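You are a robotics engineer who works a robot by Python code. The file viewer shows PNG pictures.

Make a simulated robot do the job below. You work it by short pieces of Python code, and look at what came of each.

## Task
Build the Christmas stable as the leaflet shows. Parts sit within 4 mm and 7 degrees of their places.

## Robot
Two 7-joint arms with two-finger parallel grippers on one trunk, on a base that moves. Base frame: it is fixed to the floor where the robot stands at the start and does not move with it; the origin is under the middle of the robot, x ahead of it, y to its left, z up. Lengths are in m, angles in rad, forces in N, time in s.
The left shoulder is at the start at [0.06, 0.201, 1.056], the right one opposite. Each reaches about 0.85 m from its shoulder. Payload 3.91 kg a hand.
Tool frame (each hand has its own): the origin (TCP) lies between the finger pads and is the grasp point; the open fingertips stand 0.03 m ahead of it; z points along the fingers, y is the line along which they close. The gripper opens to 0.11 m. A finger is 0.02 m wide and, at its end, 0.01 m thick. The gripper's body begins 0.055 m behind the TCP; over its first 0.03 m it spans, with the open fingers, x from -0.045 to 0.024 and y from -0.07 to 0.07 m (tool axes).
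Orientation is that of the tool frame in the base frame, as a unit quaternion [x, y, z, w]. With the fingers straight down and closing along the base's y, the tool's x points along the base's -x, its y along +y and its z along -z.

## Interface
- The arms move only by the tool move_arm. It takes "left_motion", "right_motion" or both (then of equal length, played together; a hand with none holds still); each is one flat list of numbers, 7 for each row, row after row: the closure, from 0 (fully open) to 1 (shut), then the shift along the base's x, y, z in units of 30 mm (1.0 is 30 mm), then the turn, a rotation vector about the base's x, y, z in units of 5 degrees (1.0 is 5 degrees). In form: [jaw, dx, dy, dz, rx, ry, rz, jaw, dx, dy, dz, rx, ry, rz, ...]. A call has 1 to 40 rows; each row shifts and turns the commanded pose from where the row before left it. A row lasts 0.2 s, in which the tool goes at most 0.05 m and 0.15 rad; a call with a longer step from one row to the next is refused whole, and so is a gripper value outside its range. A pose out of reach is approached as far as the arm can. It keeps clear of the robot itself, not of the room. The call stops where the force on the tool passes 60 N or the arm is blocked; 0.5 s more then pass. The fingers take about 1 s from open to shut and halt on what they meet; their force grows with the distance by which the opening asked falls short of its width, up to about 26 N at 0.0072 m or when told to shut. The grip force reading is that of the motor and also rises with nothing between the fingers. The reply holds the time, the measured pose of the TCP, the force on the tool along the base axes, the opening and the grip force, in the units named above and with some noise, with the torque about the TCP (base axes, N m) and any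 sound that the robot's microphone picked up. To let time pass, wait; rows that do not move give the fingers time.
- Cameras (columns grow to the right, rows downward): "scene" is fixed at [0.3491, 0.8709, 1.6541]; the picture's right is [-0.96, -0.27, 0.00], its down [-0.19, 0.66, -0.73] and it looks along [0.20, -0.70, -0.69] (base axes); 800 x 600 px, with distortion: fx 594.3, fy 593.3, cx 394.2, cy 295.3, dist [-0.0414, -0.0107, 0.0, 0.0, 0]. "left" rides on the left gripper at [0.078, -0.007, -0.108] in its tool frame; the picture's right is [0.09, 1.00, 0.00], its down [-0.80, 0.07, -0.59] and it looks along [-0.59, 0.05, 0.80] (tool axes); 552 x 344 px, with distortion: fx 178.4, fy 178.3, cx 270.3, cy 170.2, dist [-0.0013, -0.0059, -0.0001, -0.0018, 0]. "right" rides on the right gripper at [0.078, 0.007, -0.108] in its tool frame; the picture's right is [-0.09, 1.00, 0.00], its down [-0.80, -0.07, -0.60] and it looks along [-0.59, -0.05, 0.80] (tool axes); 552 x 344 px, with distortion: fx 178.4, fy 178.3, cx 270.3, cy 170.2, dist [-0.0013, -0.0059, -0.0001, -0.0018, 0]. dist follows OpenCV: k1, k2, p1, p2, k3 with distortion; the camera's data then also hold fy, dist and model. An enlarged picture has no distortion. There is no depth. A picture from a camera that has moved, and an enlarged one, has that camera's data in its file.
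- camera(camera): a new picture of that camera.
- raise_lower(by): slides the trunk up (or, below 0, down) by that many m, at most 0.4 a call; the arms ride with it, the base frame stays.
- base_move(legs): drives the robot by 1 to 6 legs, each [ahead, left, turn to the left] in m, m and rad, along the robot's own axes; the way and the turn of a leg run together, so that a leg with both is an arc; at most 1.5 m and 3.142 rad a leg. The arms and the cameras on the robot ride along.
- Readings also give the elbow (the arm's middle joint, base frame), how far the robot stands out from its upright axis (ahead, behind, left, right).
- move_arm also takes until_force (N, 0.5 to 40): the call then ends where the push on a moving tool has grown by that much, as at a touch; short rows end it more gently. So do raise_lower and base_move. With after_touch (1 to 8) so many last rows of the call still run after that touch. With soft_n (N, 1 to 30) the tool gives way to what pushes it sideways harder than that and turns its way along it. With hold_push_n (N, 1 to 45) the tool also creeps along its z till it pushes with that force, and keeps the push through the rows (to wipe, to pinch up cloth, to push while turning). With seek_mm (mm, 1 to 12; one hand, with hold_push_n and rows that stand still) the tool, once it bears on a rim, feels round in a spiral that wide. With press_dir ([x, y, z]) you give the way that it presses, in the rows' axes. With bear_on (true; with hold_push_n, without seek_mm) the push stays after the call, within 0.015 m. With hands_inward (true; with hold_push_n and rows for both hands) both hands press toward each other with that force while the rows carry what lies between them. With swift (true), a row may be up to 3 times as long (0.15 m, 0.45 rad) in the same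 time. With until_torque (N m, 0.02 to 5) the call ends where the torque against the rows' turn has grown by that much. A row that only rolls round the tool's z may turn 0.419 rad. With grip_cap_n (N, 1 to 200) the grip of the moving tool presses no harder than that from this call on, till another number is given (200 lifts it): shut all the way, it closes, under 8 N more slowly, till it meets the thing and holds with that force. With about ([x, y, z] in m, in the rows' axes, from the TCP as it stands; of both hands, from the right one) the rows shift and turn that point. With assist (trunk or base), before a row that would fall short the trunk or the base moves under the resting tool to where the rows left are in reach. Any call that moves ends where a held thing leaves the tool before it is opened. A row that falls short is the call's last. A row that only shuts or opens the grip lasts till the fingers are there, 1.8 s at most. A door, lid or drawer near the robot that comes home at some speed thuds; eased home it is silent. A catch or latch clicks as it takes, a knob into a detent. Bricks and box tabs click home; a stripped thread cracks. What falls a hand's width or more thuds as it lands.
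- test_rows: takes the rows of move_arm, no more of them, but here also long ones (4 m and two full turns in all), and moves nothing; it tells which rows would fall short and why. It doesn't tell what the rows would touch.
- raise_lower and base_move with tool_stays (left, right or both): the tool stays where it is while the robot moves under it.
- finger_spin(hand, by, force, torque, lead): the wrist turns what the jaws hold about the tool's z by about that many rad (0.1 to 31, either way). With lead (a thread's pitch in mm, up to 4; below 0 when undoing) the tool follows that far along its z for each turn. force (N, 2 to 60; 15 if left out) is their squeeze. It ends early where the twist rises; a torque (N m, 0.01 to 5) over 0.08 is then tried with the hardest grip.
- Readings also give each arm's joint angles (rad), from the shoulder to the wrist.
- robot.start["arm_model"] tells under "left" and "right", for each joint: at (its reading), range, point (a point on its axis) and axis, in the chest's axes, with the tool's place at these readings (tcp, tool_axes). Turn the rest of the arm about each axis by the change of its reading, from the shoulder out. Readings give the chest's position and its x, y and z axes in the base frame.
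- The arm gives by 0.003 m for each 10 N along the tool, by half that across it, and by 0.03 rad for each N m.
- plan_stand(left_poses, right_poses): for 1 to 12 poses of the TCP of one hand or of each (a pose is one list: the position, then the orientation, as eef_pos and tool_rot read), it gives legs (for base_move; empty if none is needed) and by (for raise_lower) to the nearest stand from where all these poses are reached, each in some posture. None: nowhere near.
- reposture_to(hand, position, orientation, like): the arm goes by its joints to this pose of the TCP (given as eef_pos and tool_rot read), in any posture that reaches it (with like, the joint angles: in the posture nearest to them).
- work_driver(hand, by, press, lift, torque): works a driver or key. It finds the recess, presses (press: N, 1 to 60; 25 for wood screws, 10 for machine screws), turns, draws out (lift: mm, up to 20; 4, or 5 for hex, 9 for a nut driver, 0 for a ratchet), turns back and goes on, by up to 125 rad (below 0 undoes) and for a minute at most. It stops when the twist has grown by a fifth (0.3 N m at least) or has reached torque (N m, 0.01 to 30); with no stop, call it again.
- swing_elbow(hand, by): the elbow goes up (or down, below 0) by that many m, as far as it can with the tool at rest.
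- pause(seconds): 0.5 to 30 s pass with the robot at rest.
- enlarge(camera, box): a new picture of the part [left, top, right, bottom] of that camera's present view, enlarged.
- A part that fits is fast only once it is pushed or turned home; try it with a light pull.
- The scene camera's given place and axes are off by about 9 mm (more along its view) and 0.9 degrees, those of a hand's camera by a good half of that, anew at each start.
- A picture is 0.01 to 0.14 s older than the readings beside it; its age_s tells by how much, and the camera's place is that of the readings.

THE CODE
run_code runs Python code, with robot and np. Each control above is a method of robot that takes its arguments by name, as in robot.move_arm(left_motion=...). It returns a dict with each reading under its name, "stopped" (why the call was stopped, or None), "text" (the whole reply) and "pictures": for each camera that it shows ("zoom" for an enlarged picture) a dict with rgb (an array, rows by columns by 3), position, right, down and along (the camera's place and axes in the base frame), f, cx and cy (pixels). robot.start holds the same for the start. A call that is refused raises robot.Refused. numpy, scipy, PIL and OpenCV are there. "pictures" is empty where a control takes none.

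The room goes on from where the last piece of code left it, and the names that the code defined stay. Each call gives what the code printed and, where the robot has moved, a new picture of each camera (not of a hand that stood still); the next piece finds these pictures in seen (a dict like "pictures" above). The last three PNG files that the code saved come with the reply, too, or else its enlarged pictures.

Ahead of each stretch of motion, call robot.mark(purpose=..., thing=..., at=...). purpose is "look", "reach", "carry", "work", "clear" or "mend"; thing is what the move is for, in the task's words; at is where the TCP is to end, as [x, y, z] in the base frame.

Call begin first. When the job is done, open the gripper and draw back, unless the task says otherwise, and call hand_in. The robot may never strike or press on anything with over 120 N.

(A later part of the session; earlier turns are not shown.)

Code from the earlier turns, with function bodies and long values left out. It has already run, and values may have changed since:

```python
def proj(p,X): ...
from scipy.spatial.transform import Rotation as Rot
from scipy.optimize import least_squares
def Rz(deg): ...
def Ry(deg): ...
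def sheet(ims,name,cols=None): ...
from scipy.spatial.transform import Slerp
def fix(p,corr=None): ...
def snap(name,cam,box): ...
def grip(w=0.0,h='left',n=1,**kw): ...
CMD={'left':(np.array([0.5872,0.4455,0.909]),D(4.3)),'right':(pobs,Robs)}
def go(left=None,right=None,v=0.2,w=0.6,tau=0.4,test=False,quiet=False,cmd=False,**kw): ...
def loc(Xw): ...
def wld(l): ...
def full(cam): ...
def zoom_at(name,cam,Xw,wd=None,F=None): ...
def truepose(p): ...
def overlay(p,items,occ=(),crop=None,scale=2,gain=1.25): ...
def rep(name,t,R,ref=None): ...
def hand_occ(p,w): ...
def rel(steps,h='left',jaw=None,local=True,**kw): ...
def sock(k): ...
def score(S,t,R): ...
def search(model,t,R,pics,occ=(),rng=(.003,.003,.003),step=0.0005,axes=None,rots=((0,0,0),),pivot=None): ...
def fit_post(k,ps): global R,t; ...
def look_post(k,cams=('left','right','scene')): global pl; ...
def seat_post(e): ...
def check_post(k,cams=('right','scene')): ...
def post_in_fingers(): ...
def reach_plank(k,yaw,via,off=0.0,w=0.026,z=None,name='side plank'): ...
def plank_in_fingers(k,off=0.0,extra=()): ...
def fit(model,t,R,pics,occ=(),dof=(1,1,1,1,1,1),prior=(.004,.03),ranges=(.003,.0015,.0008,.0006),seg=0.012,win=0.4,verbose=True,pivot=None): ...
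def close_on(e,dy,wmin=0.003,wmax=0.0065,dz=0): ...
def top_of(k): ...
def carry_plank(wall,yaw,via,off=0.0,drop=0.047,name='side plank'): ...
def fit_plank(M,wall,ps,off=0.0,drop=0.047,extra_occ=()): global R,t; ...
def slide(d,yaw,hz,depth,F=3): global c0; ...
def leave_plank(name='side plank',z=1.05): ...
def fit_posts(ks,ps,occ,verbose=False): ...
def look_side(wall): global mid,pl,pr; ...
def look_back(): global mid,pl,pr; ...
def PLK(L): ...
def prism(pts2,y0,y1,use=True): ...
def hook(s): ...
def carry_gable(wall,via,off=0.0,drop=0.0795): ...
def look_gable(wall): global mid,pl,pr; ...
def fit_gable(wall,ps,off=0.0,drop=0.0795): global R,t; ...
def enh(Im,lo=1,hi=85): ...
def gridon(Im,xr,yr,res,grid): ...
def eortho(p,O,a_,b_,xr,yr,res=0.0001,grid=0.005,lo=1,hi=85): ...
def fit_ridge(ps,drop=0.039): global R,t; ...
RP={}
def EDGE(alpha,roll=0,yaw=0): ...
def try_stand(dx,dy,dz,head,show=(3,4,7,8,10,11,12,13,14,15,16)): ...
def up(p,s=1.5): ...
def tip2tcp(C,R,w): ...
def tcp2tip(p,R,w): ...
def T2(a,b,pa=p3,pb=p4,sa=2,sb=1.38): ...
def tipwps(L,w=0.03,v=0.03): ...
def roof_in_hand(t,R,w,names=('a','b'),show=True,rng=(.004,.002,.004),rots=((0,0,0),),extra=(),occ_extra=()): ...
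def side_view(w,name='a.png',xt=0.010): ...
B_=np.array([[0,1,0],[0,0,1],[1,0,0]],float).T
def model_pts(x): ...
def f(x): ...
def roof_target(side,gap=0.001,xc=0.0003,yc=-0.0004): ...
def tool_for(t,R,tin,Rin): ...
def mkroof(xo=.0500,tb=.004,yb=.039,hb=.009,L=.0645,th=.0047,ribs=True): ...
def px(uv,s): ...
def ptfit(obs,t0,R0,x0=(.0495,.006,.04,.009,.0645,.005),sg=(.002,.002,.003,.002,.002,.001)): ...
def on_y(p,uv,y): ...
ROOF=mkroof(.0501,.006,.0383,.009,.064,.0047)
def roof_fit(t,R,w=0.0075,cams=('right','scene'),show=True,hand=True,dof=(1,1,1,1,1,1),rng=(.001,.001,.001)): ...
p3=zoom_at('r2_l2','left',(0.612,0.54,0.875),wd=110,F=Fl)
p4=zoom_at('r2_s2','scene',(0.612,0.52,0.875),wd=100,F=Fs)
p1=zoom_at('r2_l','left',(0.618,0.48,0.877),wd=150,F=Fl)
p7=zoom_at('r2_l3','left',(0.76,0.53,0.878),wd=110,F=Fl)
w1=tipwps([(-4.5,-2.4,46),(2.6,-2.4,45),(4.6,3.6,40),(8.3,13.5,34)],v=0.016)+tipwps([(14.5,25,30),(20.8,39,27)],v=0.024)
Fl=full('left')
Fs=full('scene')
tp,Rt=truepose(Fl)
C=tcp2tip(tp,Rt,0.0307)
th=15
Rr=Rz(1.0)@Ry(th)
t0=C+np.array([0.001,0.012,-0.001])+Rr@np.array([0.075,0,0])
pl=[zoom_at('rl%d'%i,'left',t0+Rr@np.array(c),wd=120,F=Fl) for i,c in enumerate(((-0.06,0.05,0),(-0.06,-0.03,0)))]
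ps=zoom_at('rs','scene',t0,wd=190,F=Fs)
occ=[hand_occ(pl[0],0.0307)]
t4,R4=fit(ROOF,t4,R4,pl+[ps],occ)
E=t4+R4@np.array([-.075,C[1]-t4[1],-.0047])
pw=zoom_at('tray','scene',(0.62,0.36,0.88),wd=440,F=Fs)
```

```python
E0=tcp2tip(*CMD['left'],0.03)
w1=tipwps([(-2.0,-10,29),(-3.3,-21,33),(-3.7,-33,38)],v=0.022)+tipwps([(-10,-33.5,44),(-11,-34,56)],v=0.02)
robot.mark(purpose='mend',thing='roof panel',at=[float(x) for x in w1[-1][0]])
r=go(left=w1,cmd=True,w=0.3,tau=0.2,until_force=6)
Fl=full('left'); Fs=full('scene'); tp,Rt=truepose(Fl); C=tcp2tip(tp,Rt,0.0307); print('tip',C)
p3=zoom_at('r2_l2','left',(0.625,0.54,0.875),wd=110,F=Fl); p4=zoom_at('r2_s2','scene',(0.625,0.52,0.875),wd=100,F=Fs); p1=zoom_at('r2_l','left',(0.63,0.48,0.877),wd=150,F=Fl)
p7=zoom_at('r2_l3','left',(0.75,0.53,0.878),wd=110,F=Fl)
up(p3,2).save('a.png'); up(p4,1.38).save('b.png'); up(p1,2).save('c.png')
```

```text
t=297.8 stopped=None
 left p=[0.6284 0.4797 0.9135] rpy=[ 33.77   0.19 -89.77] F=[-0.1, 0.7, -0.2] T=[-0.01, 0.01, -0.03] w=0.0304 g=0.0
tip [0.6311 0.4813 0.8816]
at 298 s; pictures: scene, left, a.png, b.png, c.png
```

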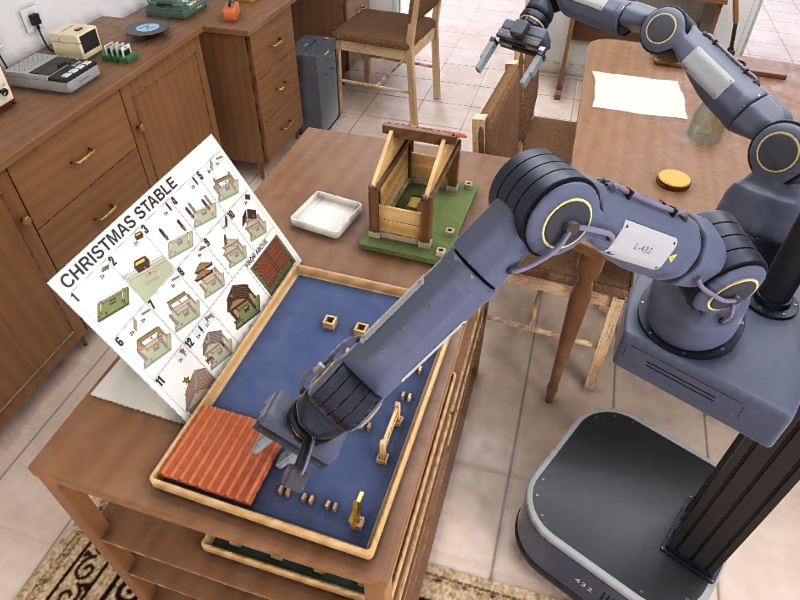

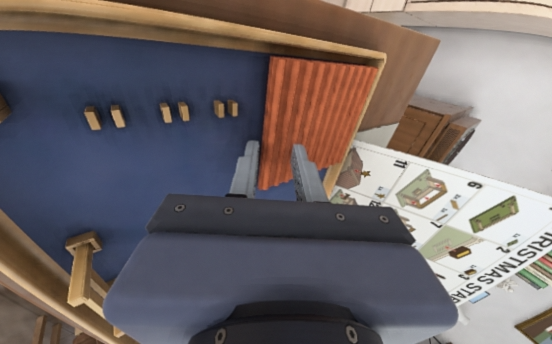

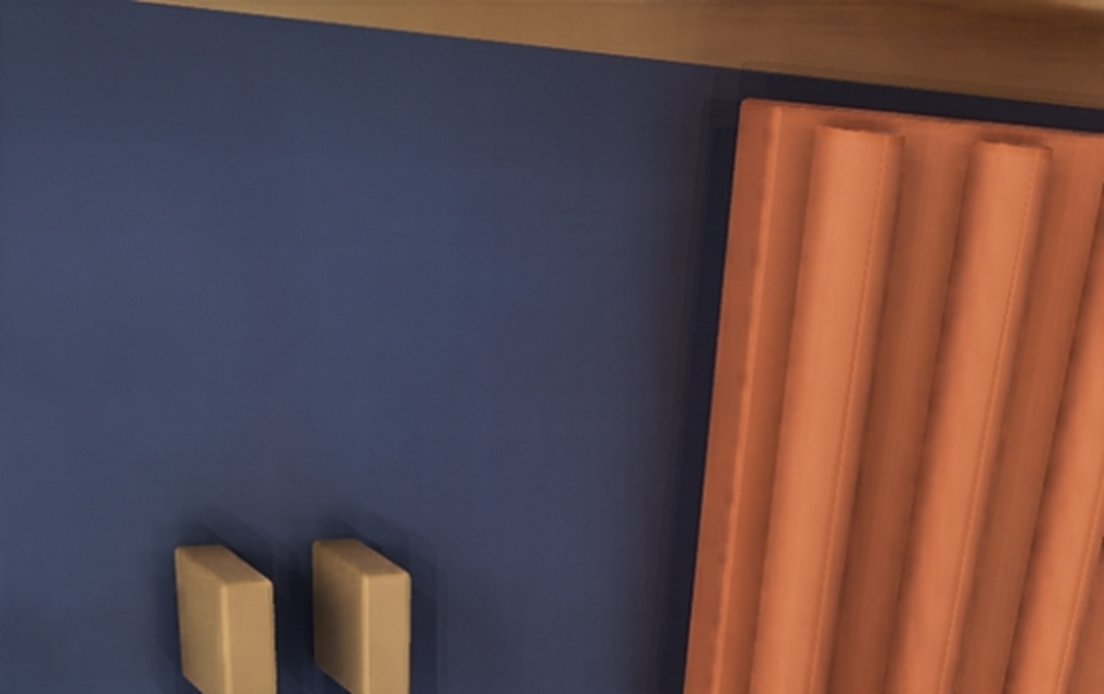

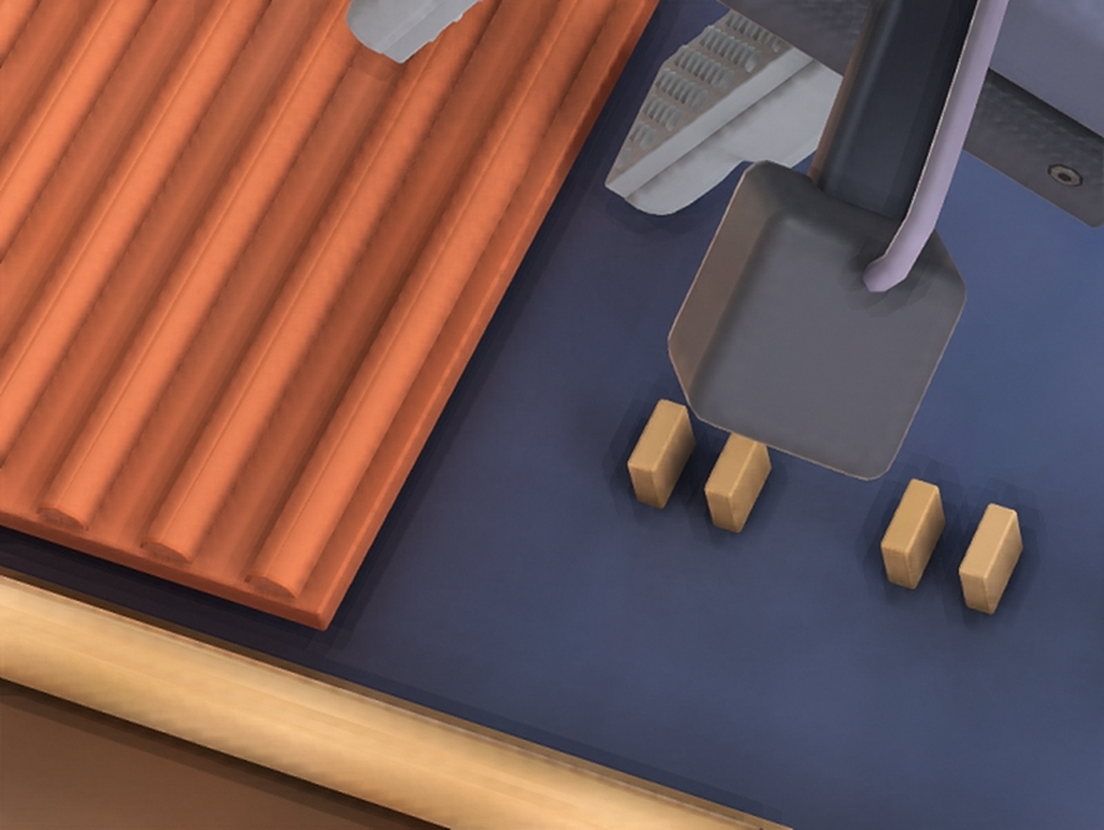

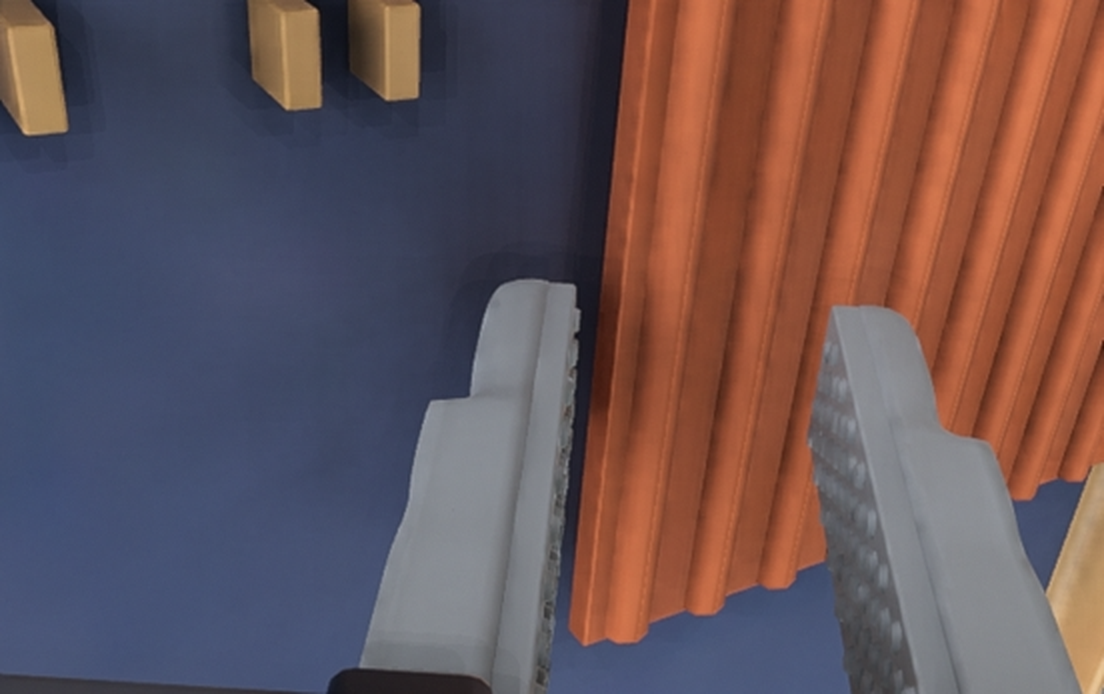

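```python
occ=[hand_occ(p1,0.0307)]
t4,R4=search(ROOF,np.array([0.7125,0.491,0.882]),Rz(-2),[p1,p3,p7],occ,rng=(.004,.004,.003),step=0.001,rots=[(0,0,b_) for b_ in (-0.7,0,0.7)])
t4,R4=fit(ROOF,t4,R4,[p1,p3,p7],occ,prior=(.004,.004,.004,.003,.003,.02)); print(t4,Rot.from_matrix(R4).as_euler('xyz',degrees=True))
E=t4+R4@np.array([-.075,C[1]-t4[1],-.0047]); print('tip-edge',((C-E)*1000).round(1),'y off',C[1]-t4[1],E)
print('roof bot',T2((742,98),(326,631),p3,p4)); print('tip',T2((575,285),(605,186),p1,p4)); print('peg',T2((313,542),(664,508),p3,p4))
sheet([overlay(p,[(ROOF,t4,R4)],occ,scale=1.5) for p in (p1,p3,p7)],'fit.png',2)
```

```text
fit n [20, 14, 22] med mm [0.03, 0.07, 0.11] sd [0.18 0.06 0.24 2.3  2.6  1.08]
[0.712  0.4908 0.8821] [-0.0243 -0.0277 -1.6255]
tip-edge [-5.6 -2.1  4.3] y off -0.009495143989939558 [0.6367 0.4834 0.8773]
roof bot (array([639.2, 556.8, 877. ]), array([0., 0.]))
tip (array([629.9, 491.4, 882. ]), array([0., 0.]))
peg (array([608. , 525.3, 868.4]), array([0., 0.]))
at 298 s; pictures: fit.png
```

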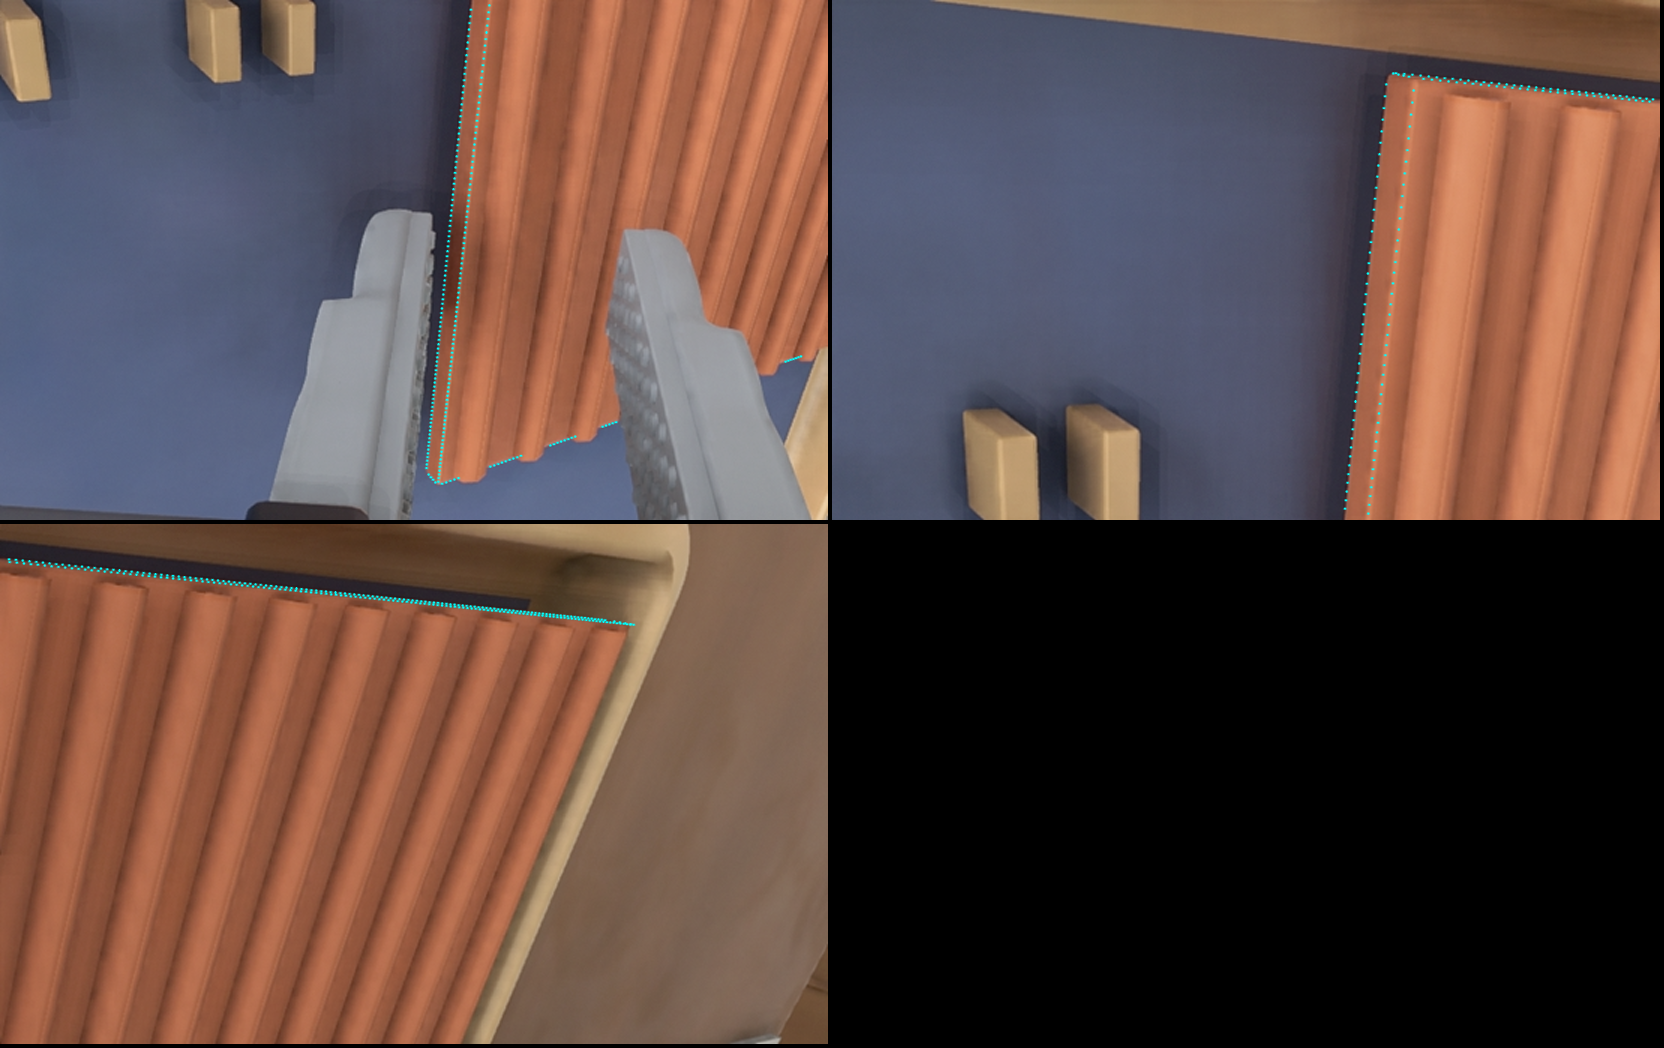

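```python
p,R=CMD['left']
robot.mark(purpose='mend',thing='roof panel',at=[float(p[0])+0.002,float(p[1]),float(p[2])-0.009])
r=rel([(0.5,0,-2.5,0,0,-0.6),(0.5,0,-2.2,0,0,-0.6),(0.3,0,-1.5,0,0,-0.4),(0,0,-1),(0,0,-0.8),(0,0,-0.7),(0,0,-0.6),(0,0,-0.6),(0,0,-0.6)],local=False,until_force=2.5)
def scoop_view(t4,R4):
    Fl=full('left'); tp,Rt=truepose(Fl); C=tcp2tip(tp,Rt,0.0307)
    p3=zoom_at('r2_l2','left',t4+R4@np.array([-.07,.05,0]),wd=110,F=Fl); p1=zoom_at('r2_l','left',C,wd=150,F=Fl); p7=zoom_at('r2_l3','left',t4+R4@np.array([.04,.04,0]),wd=110,F=Fl)
    occ=[hand_occ(p1,0.0307)]
    t,R=search(ROOF,t4,R4,[p1,p3,p7],occ,rng=(.002,.002,.002),step=0.001)
    t,R=fit(ROOF,t,R,[p1,p3,p7],occ,prior=(.004,.004,.004,.003,.01,.02))
    E=t+R@np.array([-.075,C[1]-t[1],-.0047]); print(t,Rot.from_matrix(R).as_euler('xyz',degrees=True).round(2),'tip-edge',((C-E)*1000).round(1))
    ps=zoom_at('sv','scene',C+[0,0.01,0],wd=45); up(ps,1.3).save('b.png'); up(zoom_at('tipl','left',C+[0,0.01,0],wd=70,F=Fl),2).save('a.png')
    return t,R
t4,R4=scoop_view(t4,R4)
```

```text
t=300.3 stopped=stopped in row 9 (left hand): the force on the tool changed by as much as was asked; the commanded pose now lies on the row's line, as far along as the tool got
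 left p=[0.6268 0.481  0.9041] rpy=[ 33.95  -0.23 -91.17] F=[0.4, 0.6, -0.3] T=[0.03, 0.02, 0.02] w=0.0304 g=0.1 | stopped in row 9 (left hand): the force on the tool changed by as much as was asked; the commanded pose now lies on the row's line, as far along as the tool got
  moved [-1.6  1.3 -9.4]
fit n [18, 17, 21] med mm [0.02, 0.13, 0.08] sd [0.28 0.06 0.3  2.43 5.15 1.22]
[0.7129 0.4909 0.8818] [-0.05 -0.22 -1.65] tip-edge [-5.3 -2.2 -3.8]
at 300 s; pictures: scene, left, b.png, a.png
```

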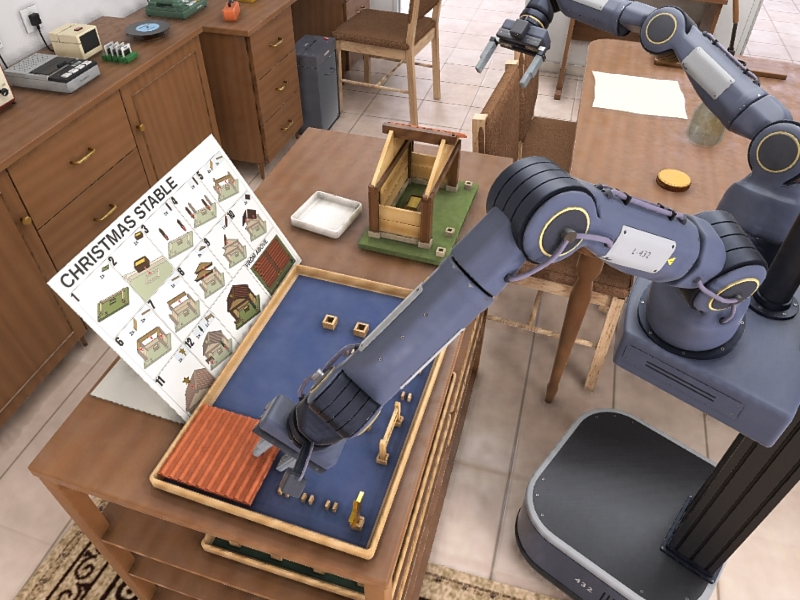

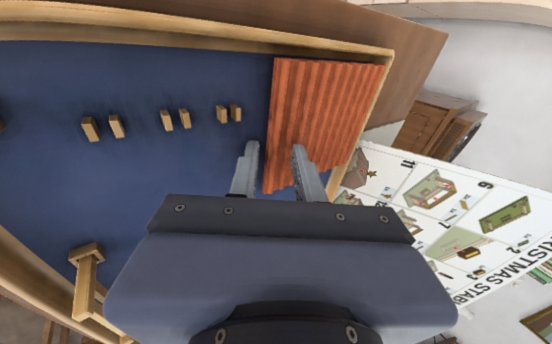

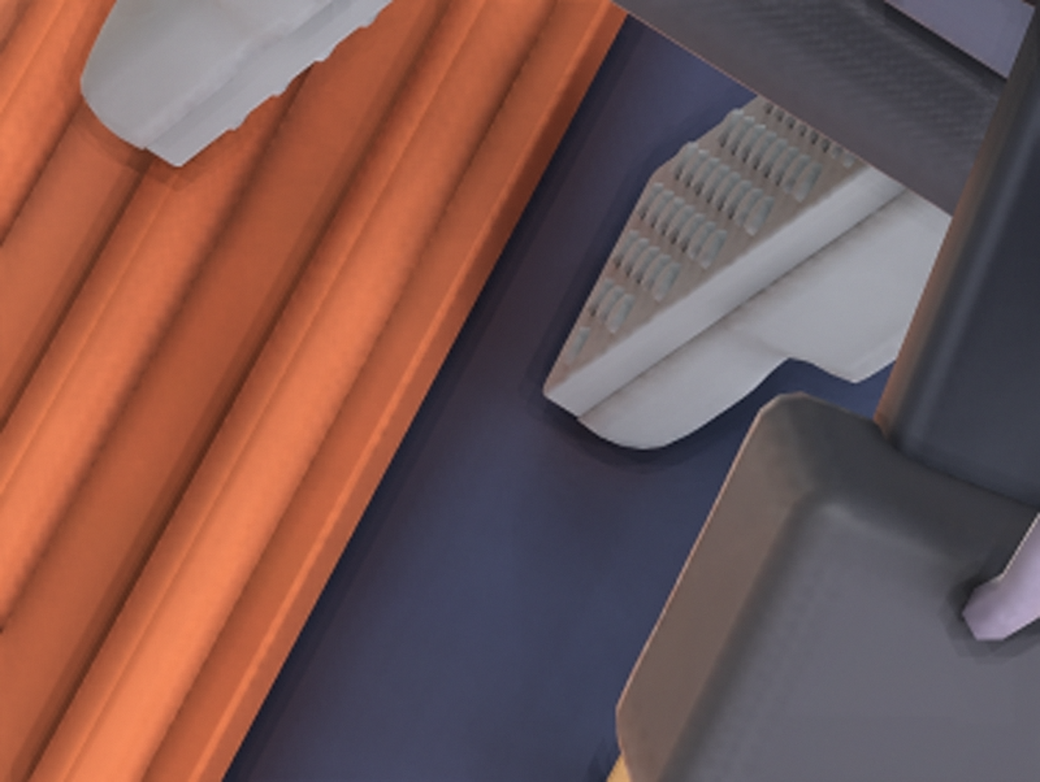

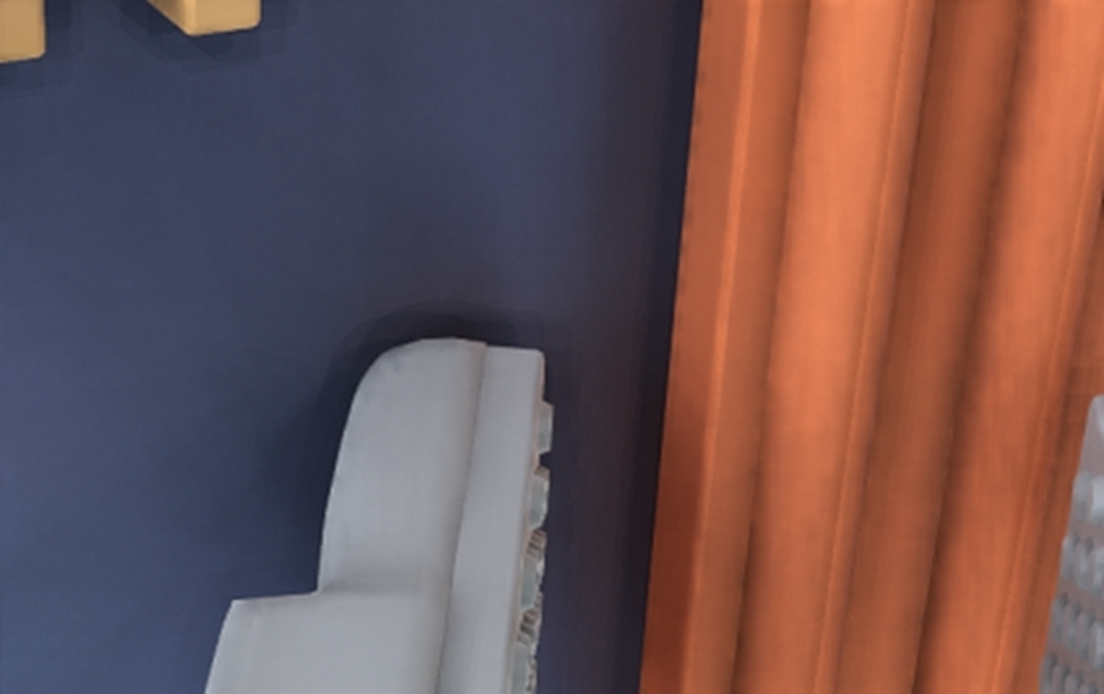

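```python
YW=-1.6
def tipwps(L,w=0.03,v=0.03): 
    return [(tip2tcp(E0+Rz(YW)@np.array([cx,0,cz])/1000,EDGE(al,0,YW),w),EDGE(al,0,YW),w,v) for cx,cz,al in L]
p,R=CMD['left']; print(Rot.from_matrix(R@EDGE(56,0,YW).T).as_rotvec(degrees=True))
R=EDGE(56,0,YW); CMD['left']=(p,R)
E0=tcp2tip(p,R,0.03)-Rz(YW)@np.array([-0.0055,0,-0.0038])
w1=tipwps([(2.6,-3.6,55.5),(3.0,-2.6,54),(3.4,3.3,45),(5.4,14.4,35)],v=0.014)
robot.mark(purpose='reach',thing='roof panel',at=[float(x) for x in w1[-1][0]])
r=go(left=w1,cmd=True,w=0.22,tau=0.15,until_force=5)
ps=side_view(0.03); up(ps,1.2).save('b.png')
```

```text
[-0.2336  0.0539  0.4272]
t=304.0 stopped=None
 left p=[0.6281 0.48   0.9196] rpy=[ 54.62  -0.16 -91.27] F=[0.1, -0.6, -0.4] T=[0.0, 0.03, 0.01] w=0.0309 g=0.7
at 304 s; pictures: scene, left, a.png, b.png
```

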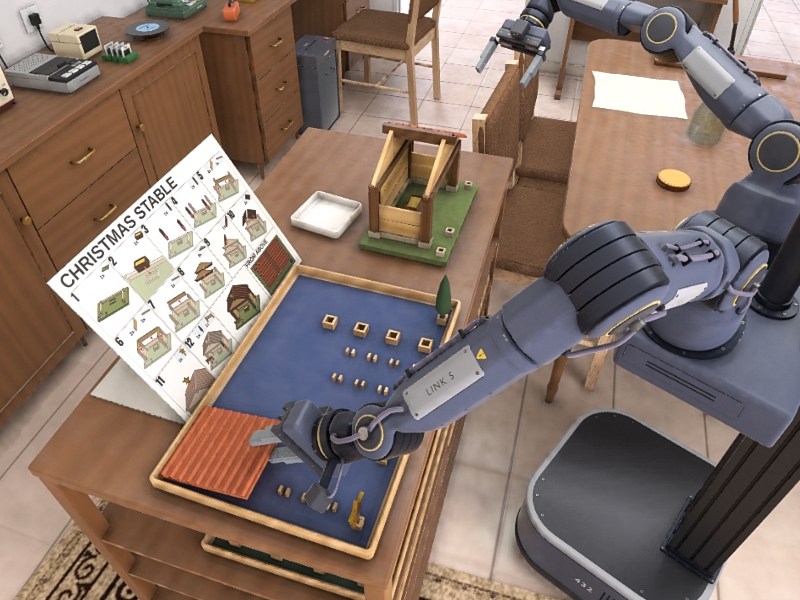

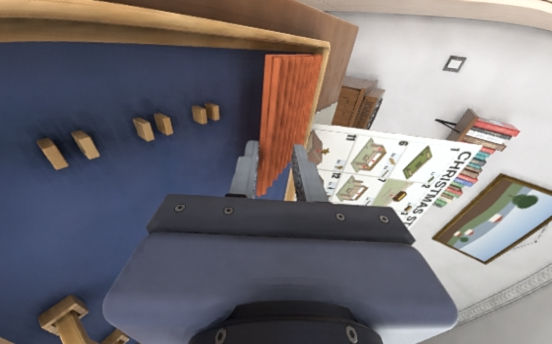

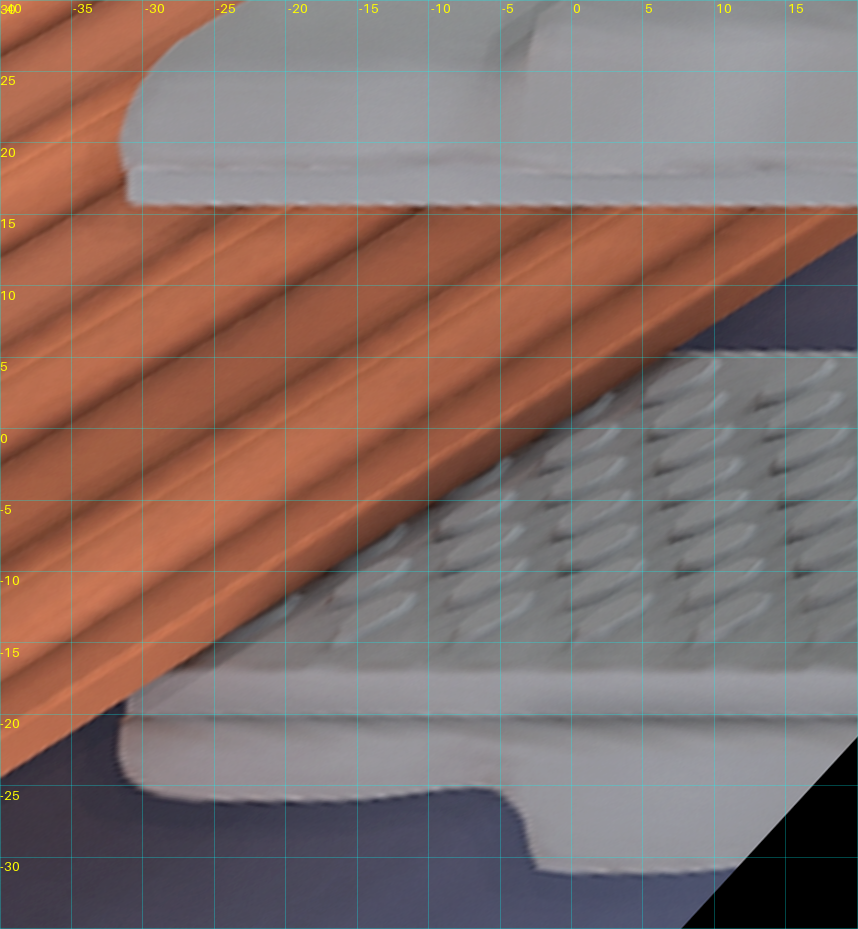

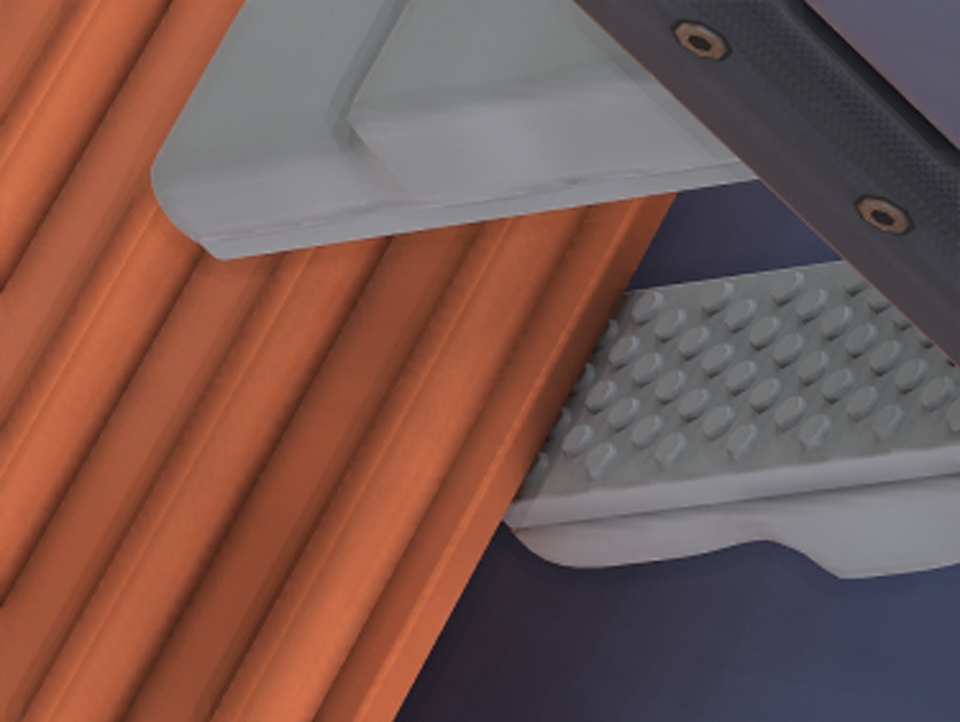

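```python
w2=tipwps([(11.6,25.5,30),(19.6,37.6,27)],v=0.022)
robot.mark(purpose='reach',thing='roof panel',at=[float(x) for x in w2[-1][0]])
r=go(left=w2,cmd=True,w=0.25,tau=0.2,until_force=4)
ps=side_view(0.03)
pl=snap('g','left',[220,40,320,170]); up(pl,2).save('b.png')
```

```text
t=305.8 stopped=None
 left p=[0.6392 0.48   0.9398] rpy=[ 62.75  -0.01 -91.24] F=[-0.6, -0.4, -0.6] T=[0.03, 0.02, 0.0] w=0.0308 g=0.1
at 306 s; pictures: scene, left, a.png, b.png
```

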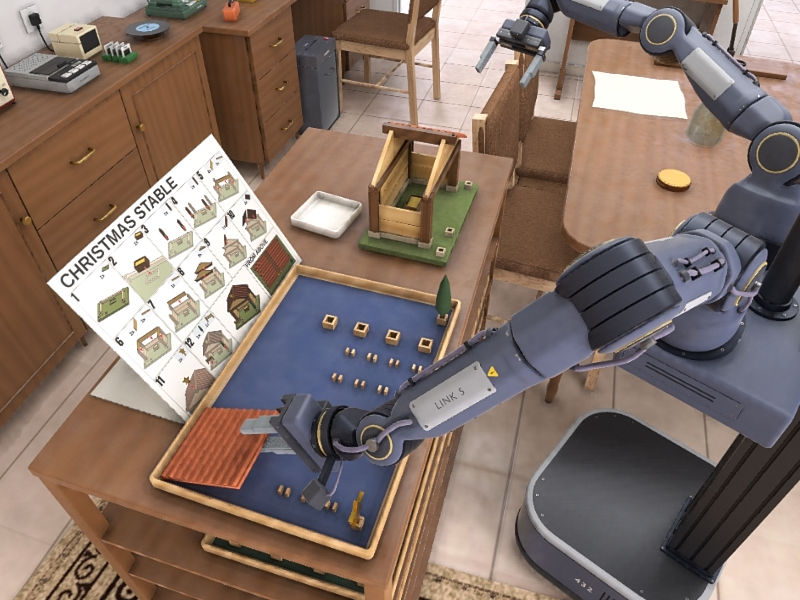

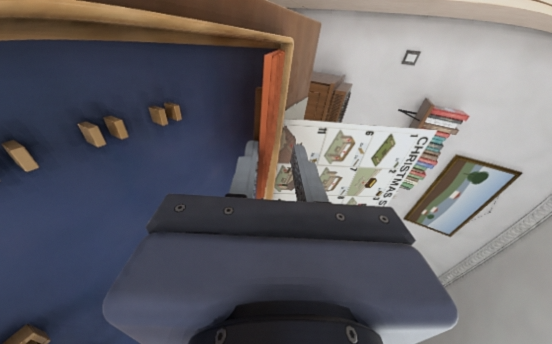

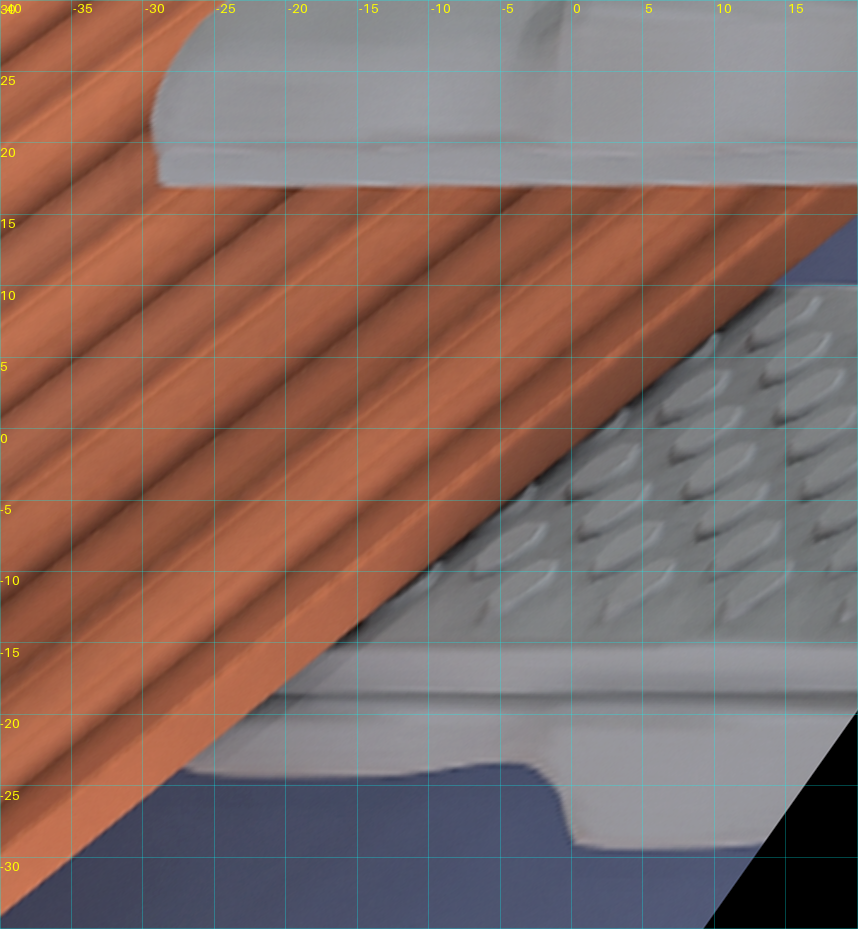

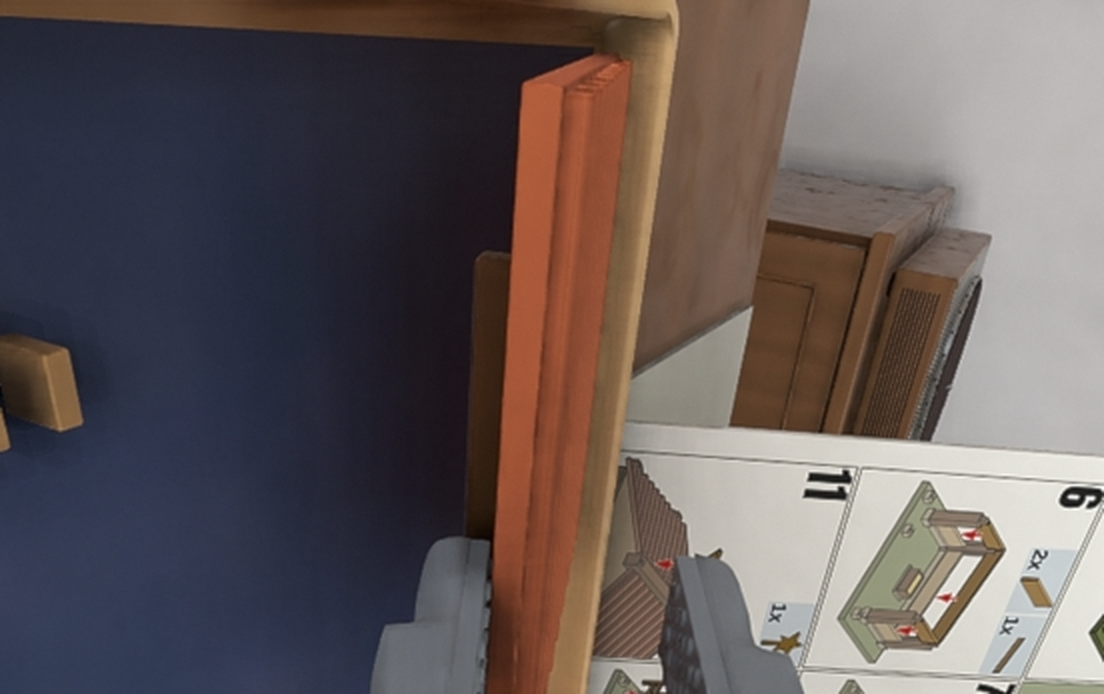

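```python
p,R=CMD['left']
robot.mark(purpose='reach',thing='roof panel',at=[float(x) for x in p])
r=go(left=[(p+np.array([-0.0009,0,-0.0002]),EDGE(24.8,0,YW),0.0,0.0015)],cmd=True,tau=0.2)
r=grip(0.0,n=1)
p,R=CMD['left']; pe=p+np.array([-0.03,-0.012,0.045])
robot.mark(purpose='carry',thing='roof panel',at=[float(x) for x in pe])
r=go(left=[(p+np.array([-0.008,-0.001,0.012]),EDGE(24,0,YW),0.0,0.04),(pe,EDGE(18,0,YW),0.0,0.07)],cmd=True,w=0.3,tau=0.4)
ps=side_view(0.0075)
pa=snap('bt2','left',[245,38,315,108]); up(pa,2.5).save('b.png')
```

```text
t=306.9 stopped=None
 left p=[0.6389 0.4781 0.9402] rpy=[ 64.64   0.02 -91.24] F=[-1.1, 0.9, 0.2] T=[-0.01, 0.09, -0.01] w=0.0075 g=25.7
t=307.2 stopped=None
 left p=[0.6389 0.4781 0.9403] rpy=[ 64.64   0.02 -91.24] F=[-1.9, 0.4, -0.2] T=[0.0, 0.1, -0.01] w=0.0074 g=25.9 | meanF [[-1.08, 0.25, 0.16]]
t=308.9 stopped=None
 left p=[0.609  0.4676 0.9853] rpy=[ 71.47  -0.13 -91.49] F=[-0.3, -1.2, 0.0] T=[0.01, 0.12, 0.01] w=0.0074 g=26.6
at 309 s; pictures: scene, left, a.png, b.png
```

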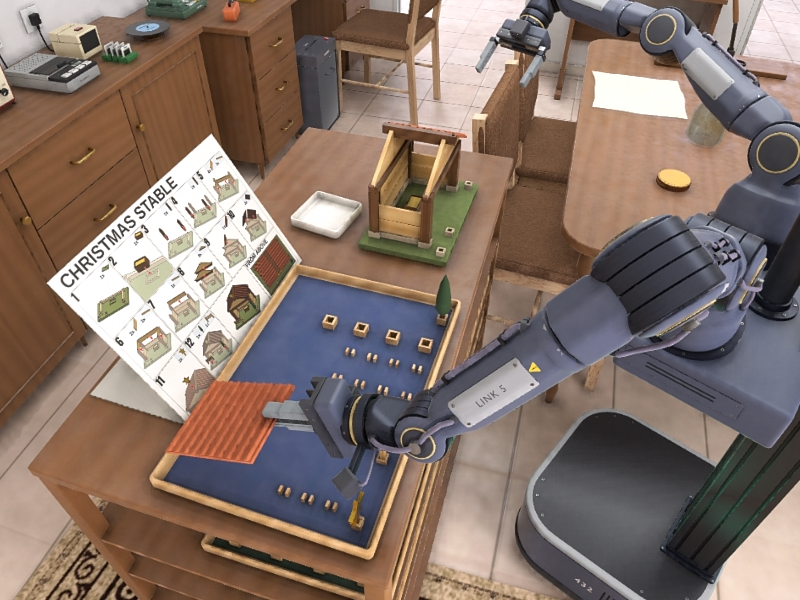

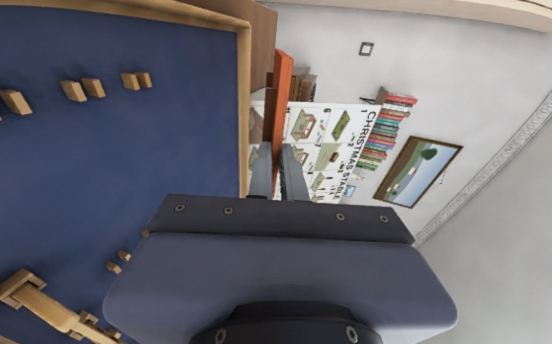

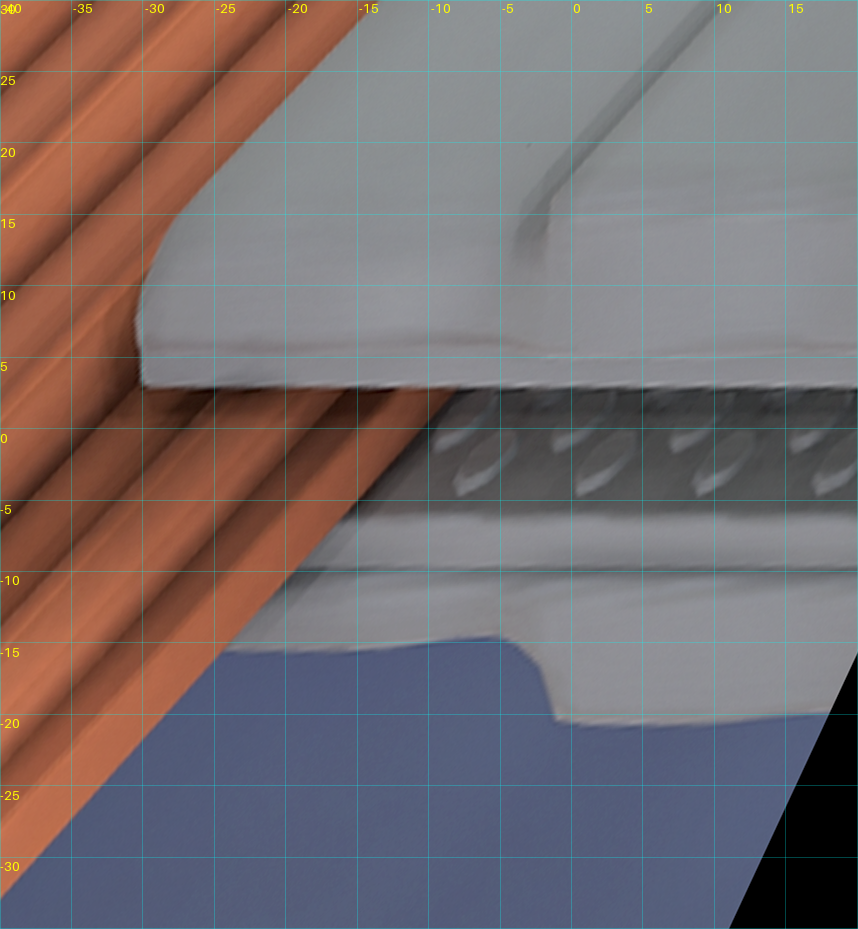

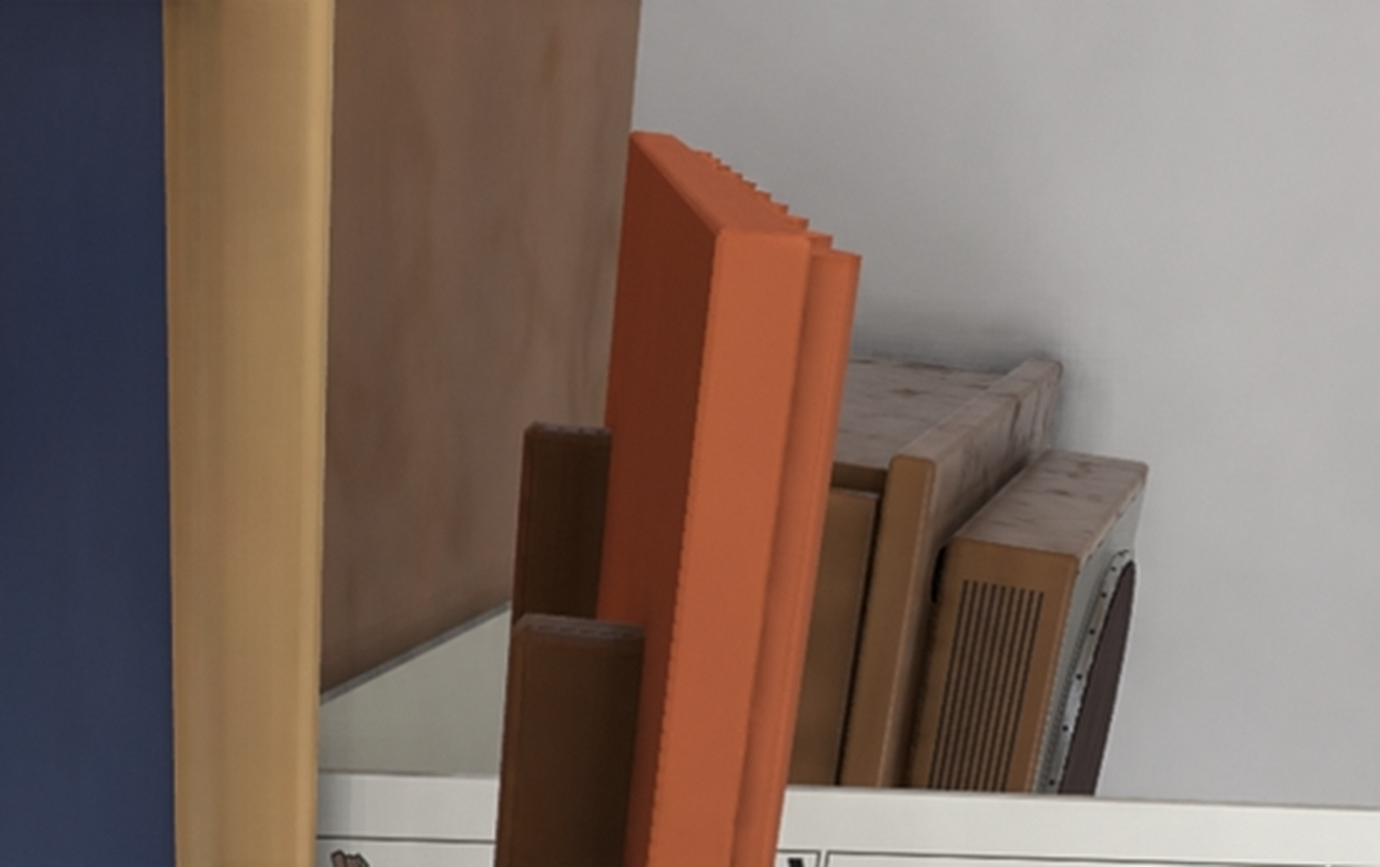

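```python
q=fix(pa); tp,Rt=truepose(pa)
obs={'nb':(718,231),'nt':(811,234),'fb':(630,130),'ft':(672,134),'F_ft':(644,642),'F_fb':(512,636),'F_rb':(518,612),'R_fb':(524,434),'R_rb':(527,421),'R_ft':(611,437)}
Mp=model_pts(np.array([.0501,.006,.0383,.009,.064,.0047]))
def f(x):
    Rp=Rt@B_.T@Rot.from_rotvec(x[3:6]).as_matrix(); t=tp+Rt@(np.array([0.011,0.0006,0.0885])+x[:3])
    e=[(proj(q,t+Rp@np.array(Mp[k]))-px(v,2.5))/0.7 for k,v in obs.items()]
    return np.concatenate([np.ravel(e),x[:3]/[0.004,0.001,0.0005],x[3:]/[0.005,0.02,0.02]])
s=least_squares(f,np.zeros(6),x_scale=.001); print((s.x*1000).round(2),np.abs(s.fun).max())
tin=np.array([0.011,0.0006,0.0885])+s.x[:3]; Rin=B_.T@Rot.from_rotvec(s.x[3:]).as_matrix()
tT,RT=roof_target(1,gap=0.0005,xc=-0.0004); tT=tT+[0,0,0.0005]; pT,RtT=tool_for(tT,RT,tin,Rin); print(pT,loc(tT))
phov=pT+np.array([-0.0015,0,0.019])
Rmid=Slerp([0,1],Rot.from_matrix([EDGE(2),RtT]))(0.45).as_matrix()
wp=[((0.54,0.30,1.085),EDGE(6,-3,-2),0.0),((0.515,0.05,1.125),Rmid,0.0),(phov+[0,0.005,0.045],RtT,0.0),(phov,RtT,0.0,0.08)]
go(left=wp,cmd=True,test=True,v=0.17,w=0.45,tau=0.6)
```

```text
[ 2.01 -0.14  2.04  3.23  5.36 -4.9 ] 4.078336663414561
[ 0.5112 -0.1235  1.0441] [-0.0004  0.0681  0.1484]
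25 every row is in reach
at 309 s; pictures: scene
```

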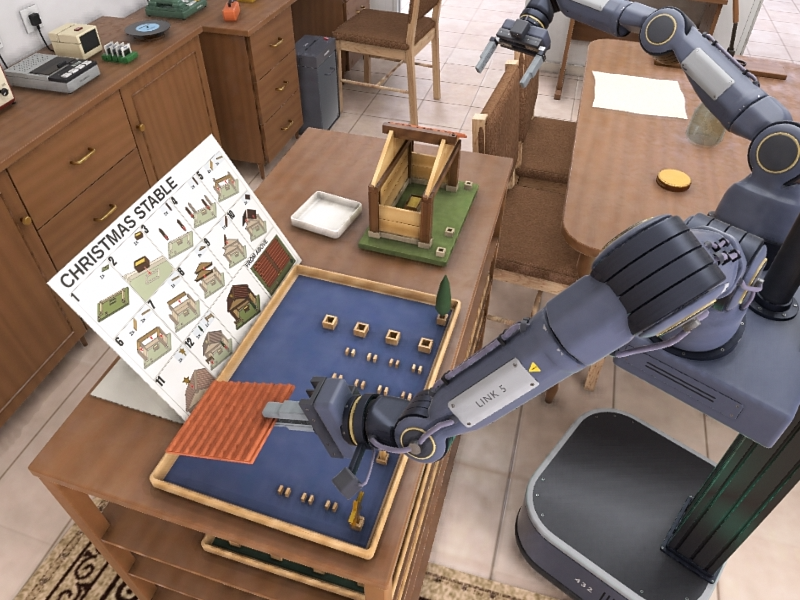

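```python
tin=np.array([0.013,0.0005,0.0887])
pT,RtT=tool_for(tT,RT,tin,Rin); phov=pT+np.array([-0.002,0,0.018])
wp=[((0.54,0.30,1.085),EDGE(6,-3,-2),0.0),((0.515,0.05,1.125),Rmid,0.0),(phov+[0,0.005,0.045],RtT,0.0),(phov,RtT,0.0,0.08)]
robot.mark(purpose='carry',thing='roof panel',at=[float(x) for x in pT])
r=go(left=wp,cmd=True,v=0.17,w=0.45,tau=0.6)
print(r['left_joint angles'])
Fl=full('left'); Fs=full('scene'); Fr=full('right'); tp,Rt=truepose(Fl); t0=tp+Rt@tin; R0=Rt@Rin; rep('pred',t0,R0)
pS=zoom_at('hs','scene',t0,wd=125,F=Fs); up(pS,1.6).save('a.png')
pL=snap('hl','left',[220,35,320,150]); up(pL,2.2).save('b.png')
pR1=zoom_at('hr1','right',wld([-0.01,0.03,0.17]),wd=92,F=Fr); up(pR1,2.2).rotate(180).save('c.png')
```

```text
t=314.8 stopped=None
 left p=[ 0.5137 -0.1258  1.0621] rpy=[ 89.94 -28.13 -92.11] F=[-0.4, 1.2, -0.9] T=[0.03, 0.12, -0.02] w=0.0074 g=26.4
[0.251, 1.187, 0.778, 2.004, 0.272, -1.902, -2.098]
pred world [ 0.6019 -0.1169  1.0573] local [ -0.48  65.97 167.13] rpy [-28.2    0.25  -0.14]
at 315 s; pictures: scene, left, a.png, b.png, c.png
```

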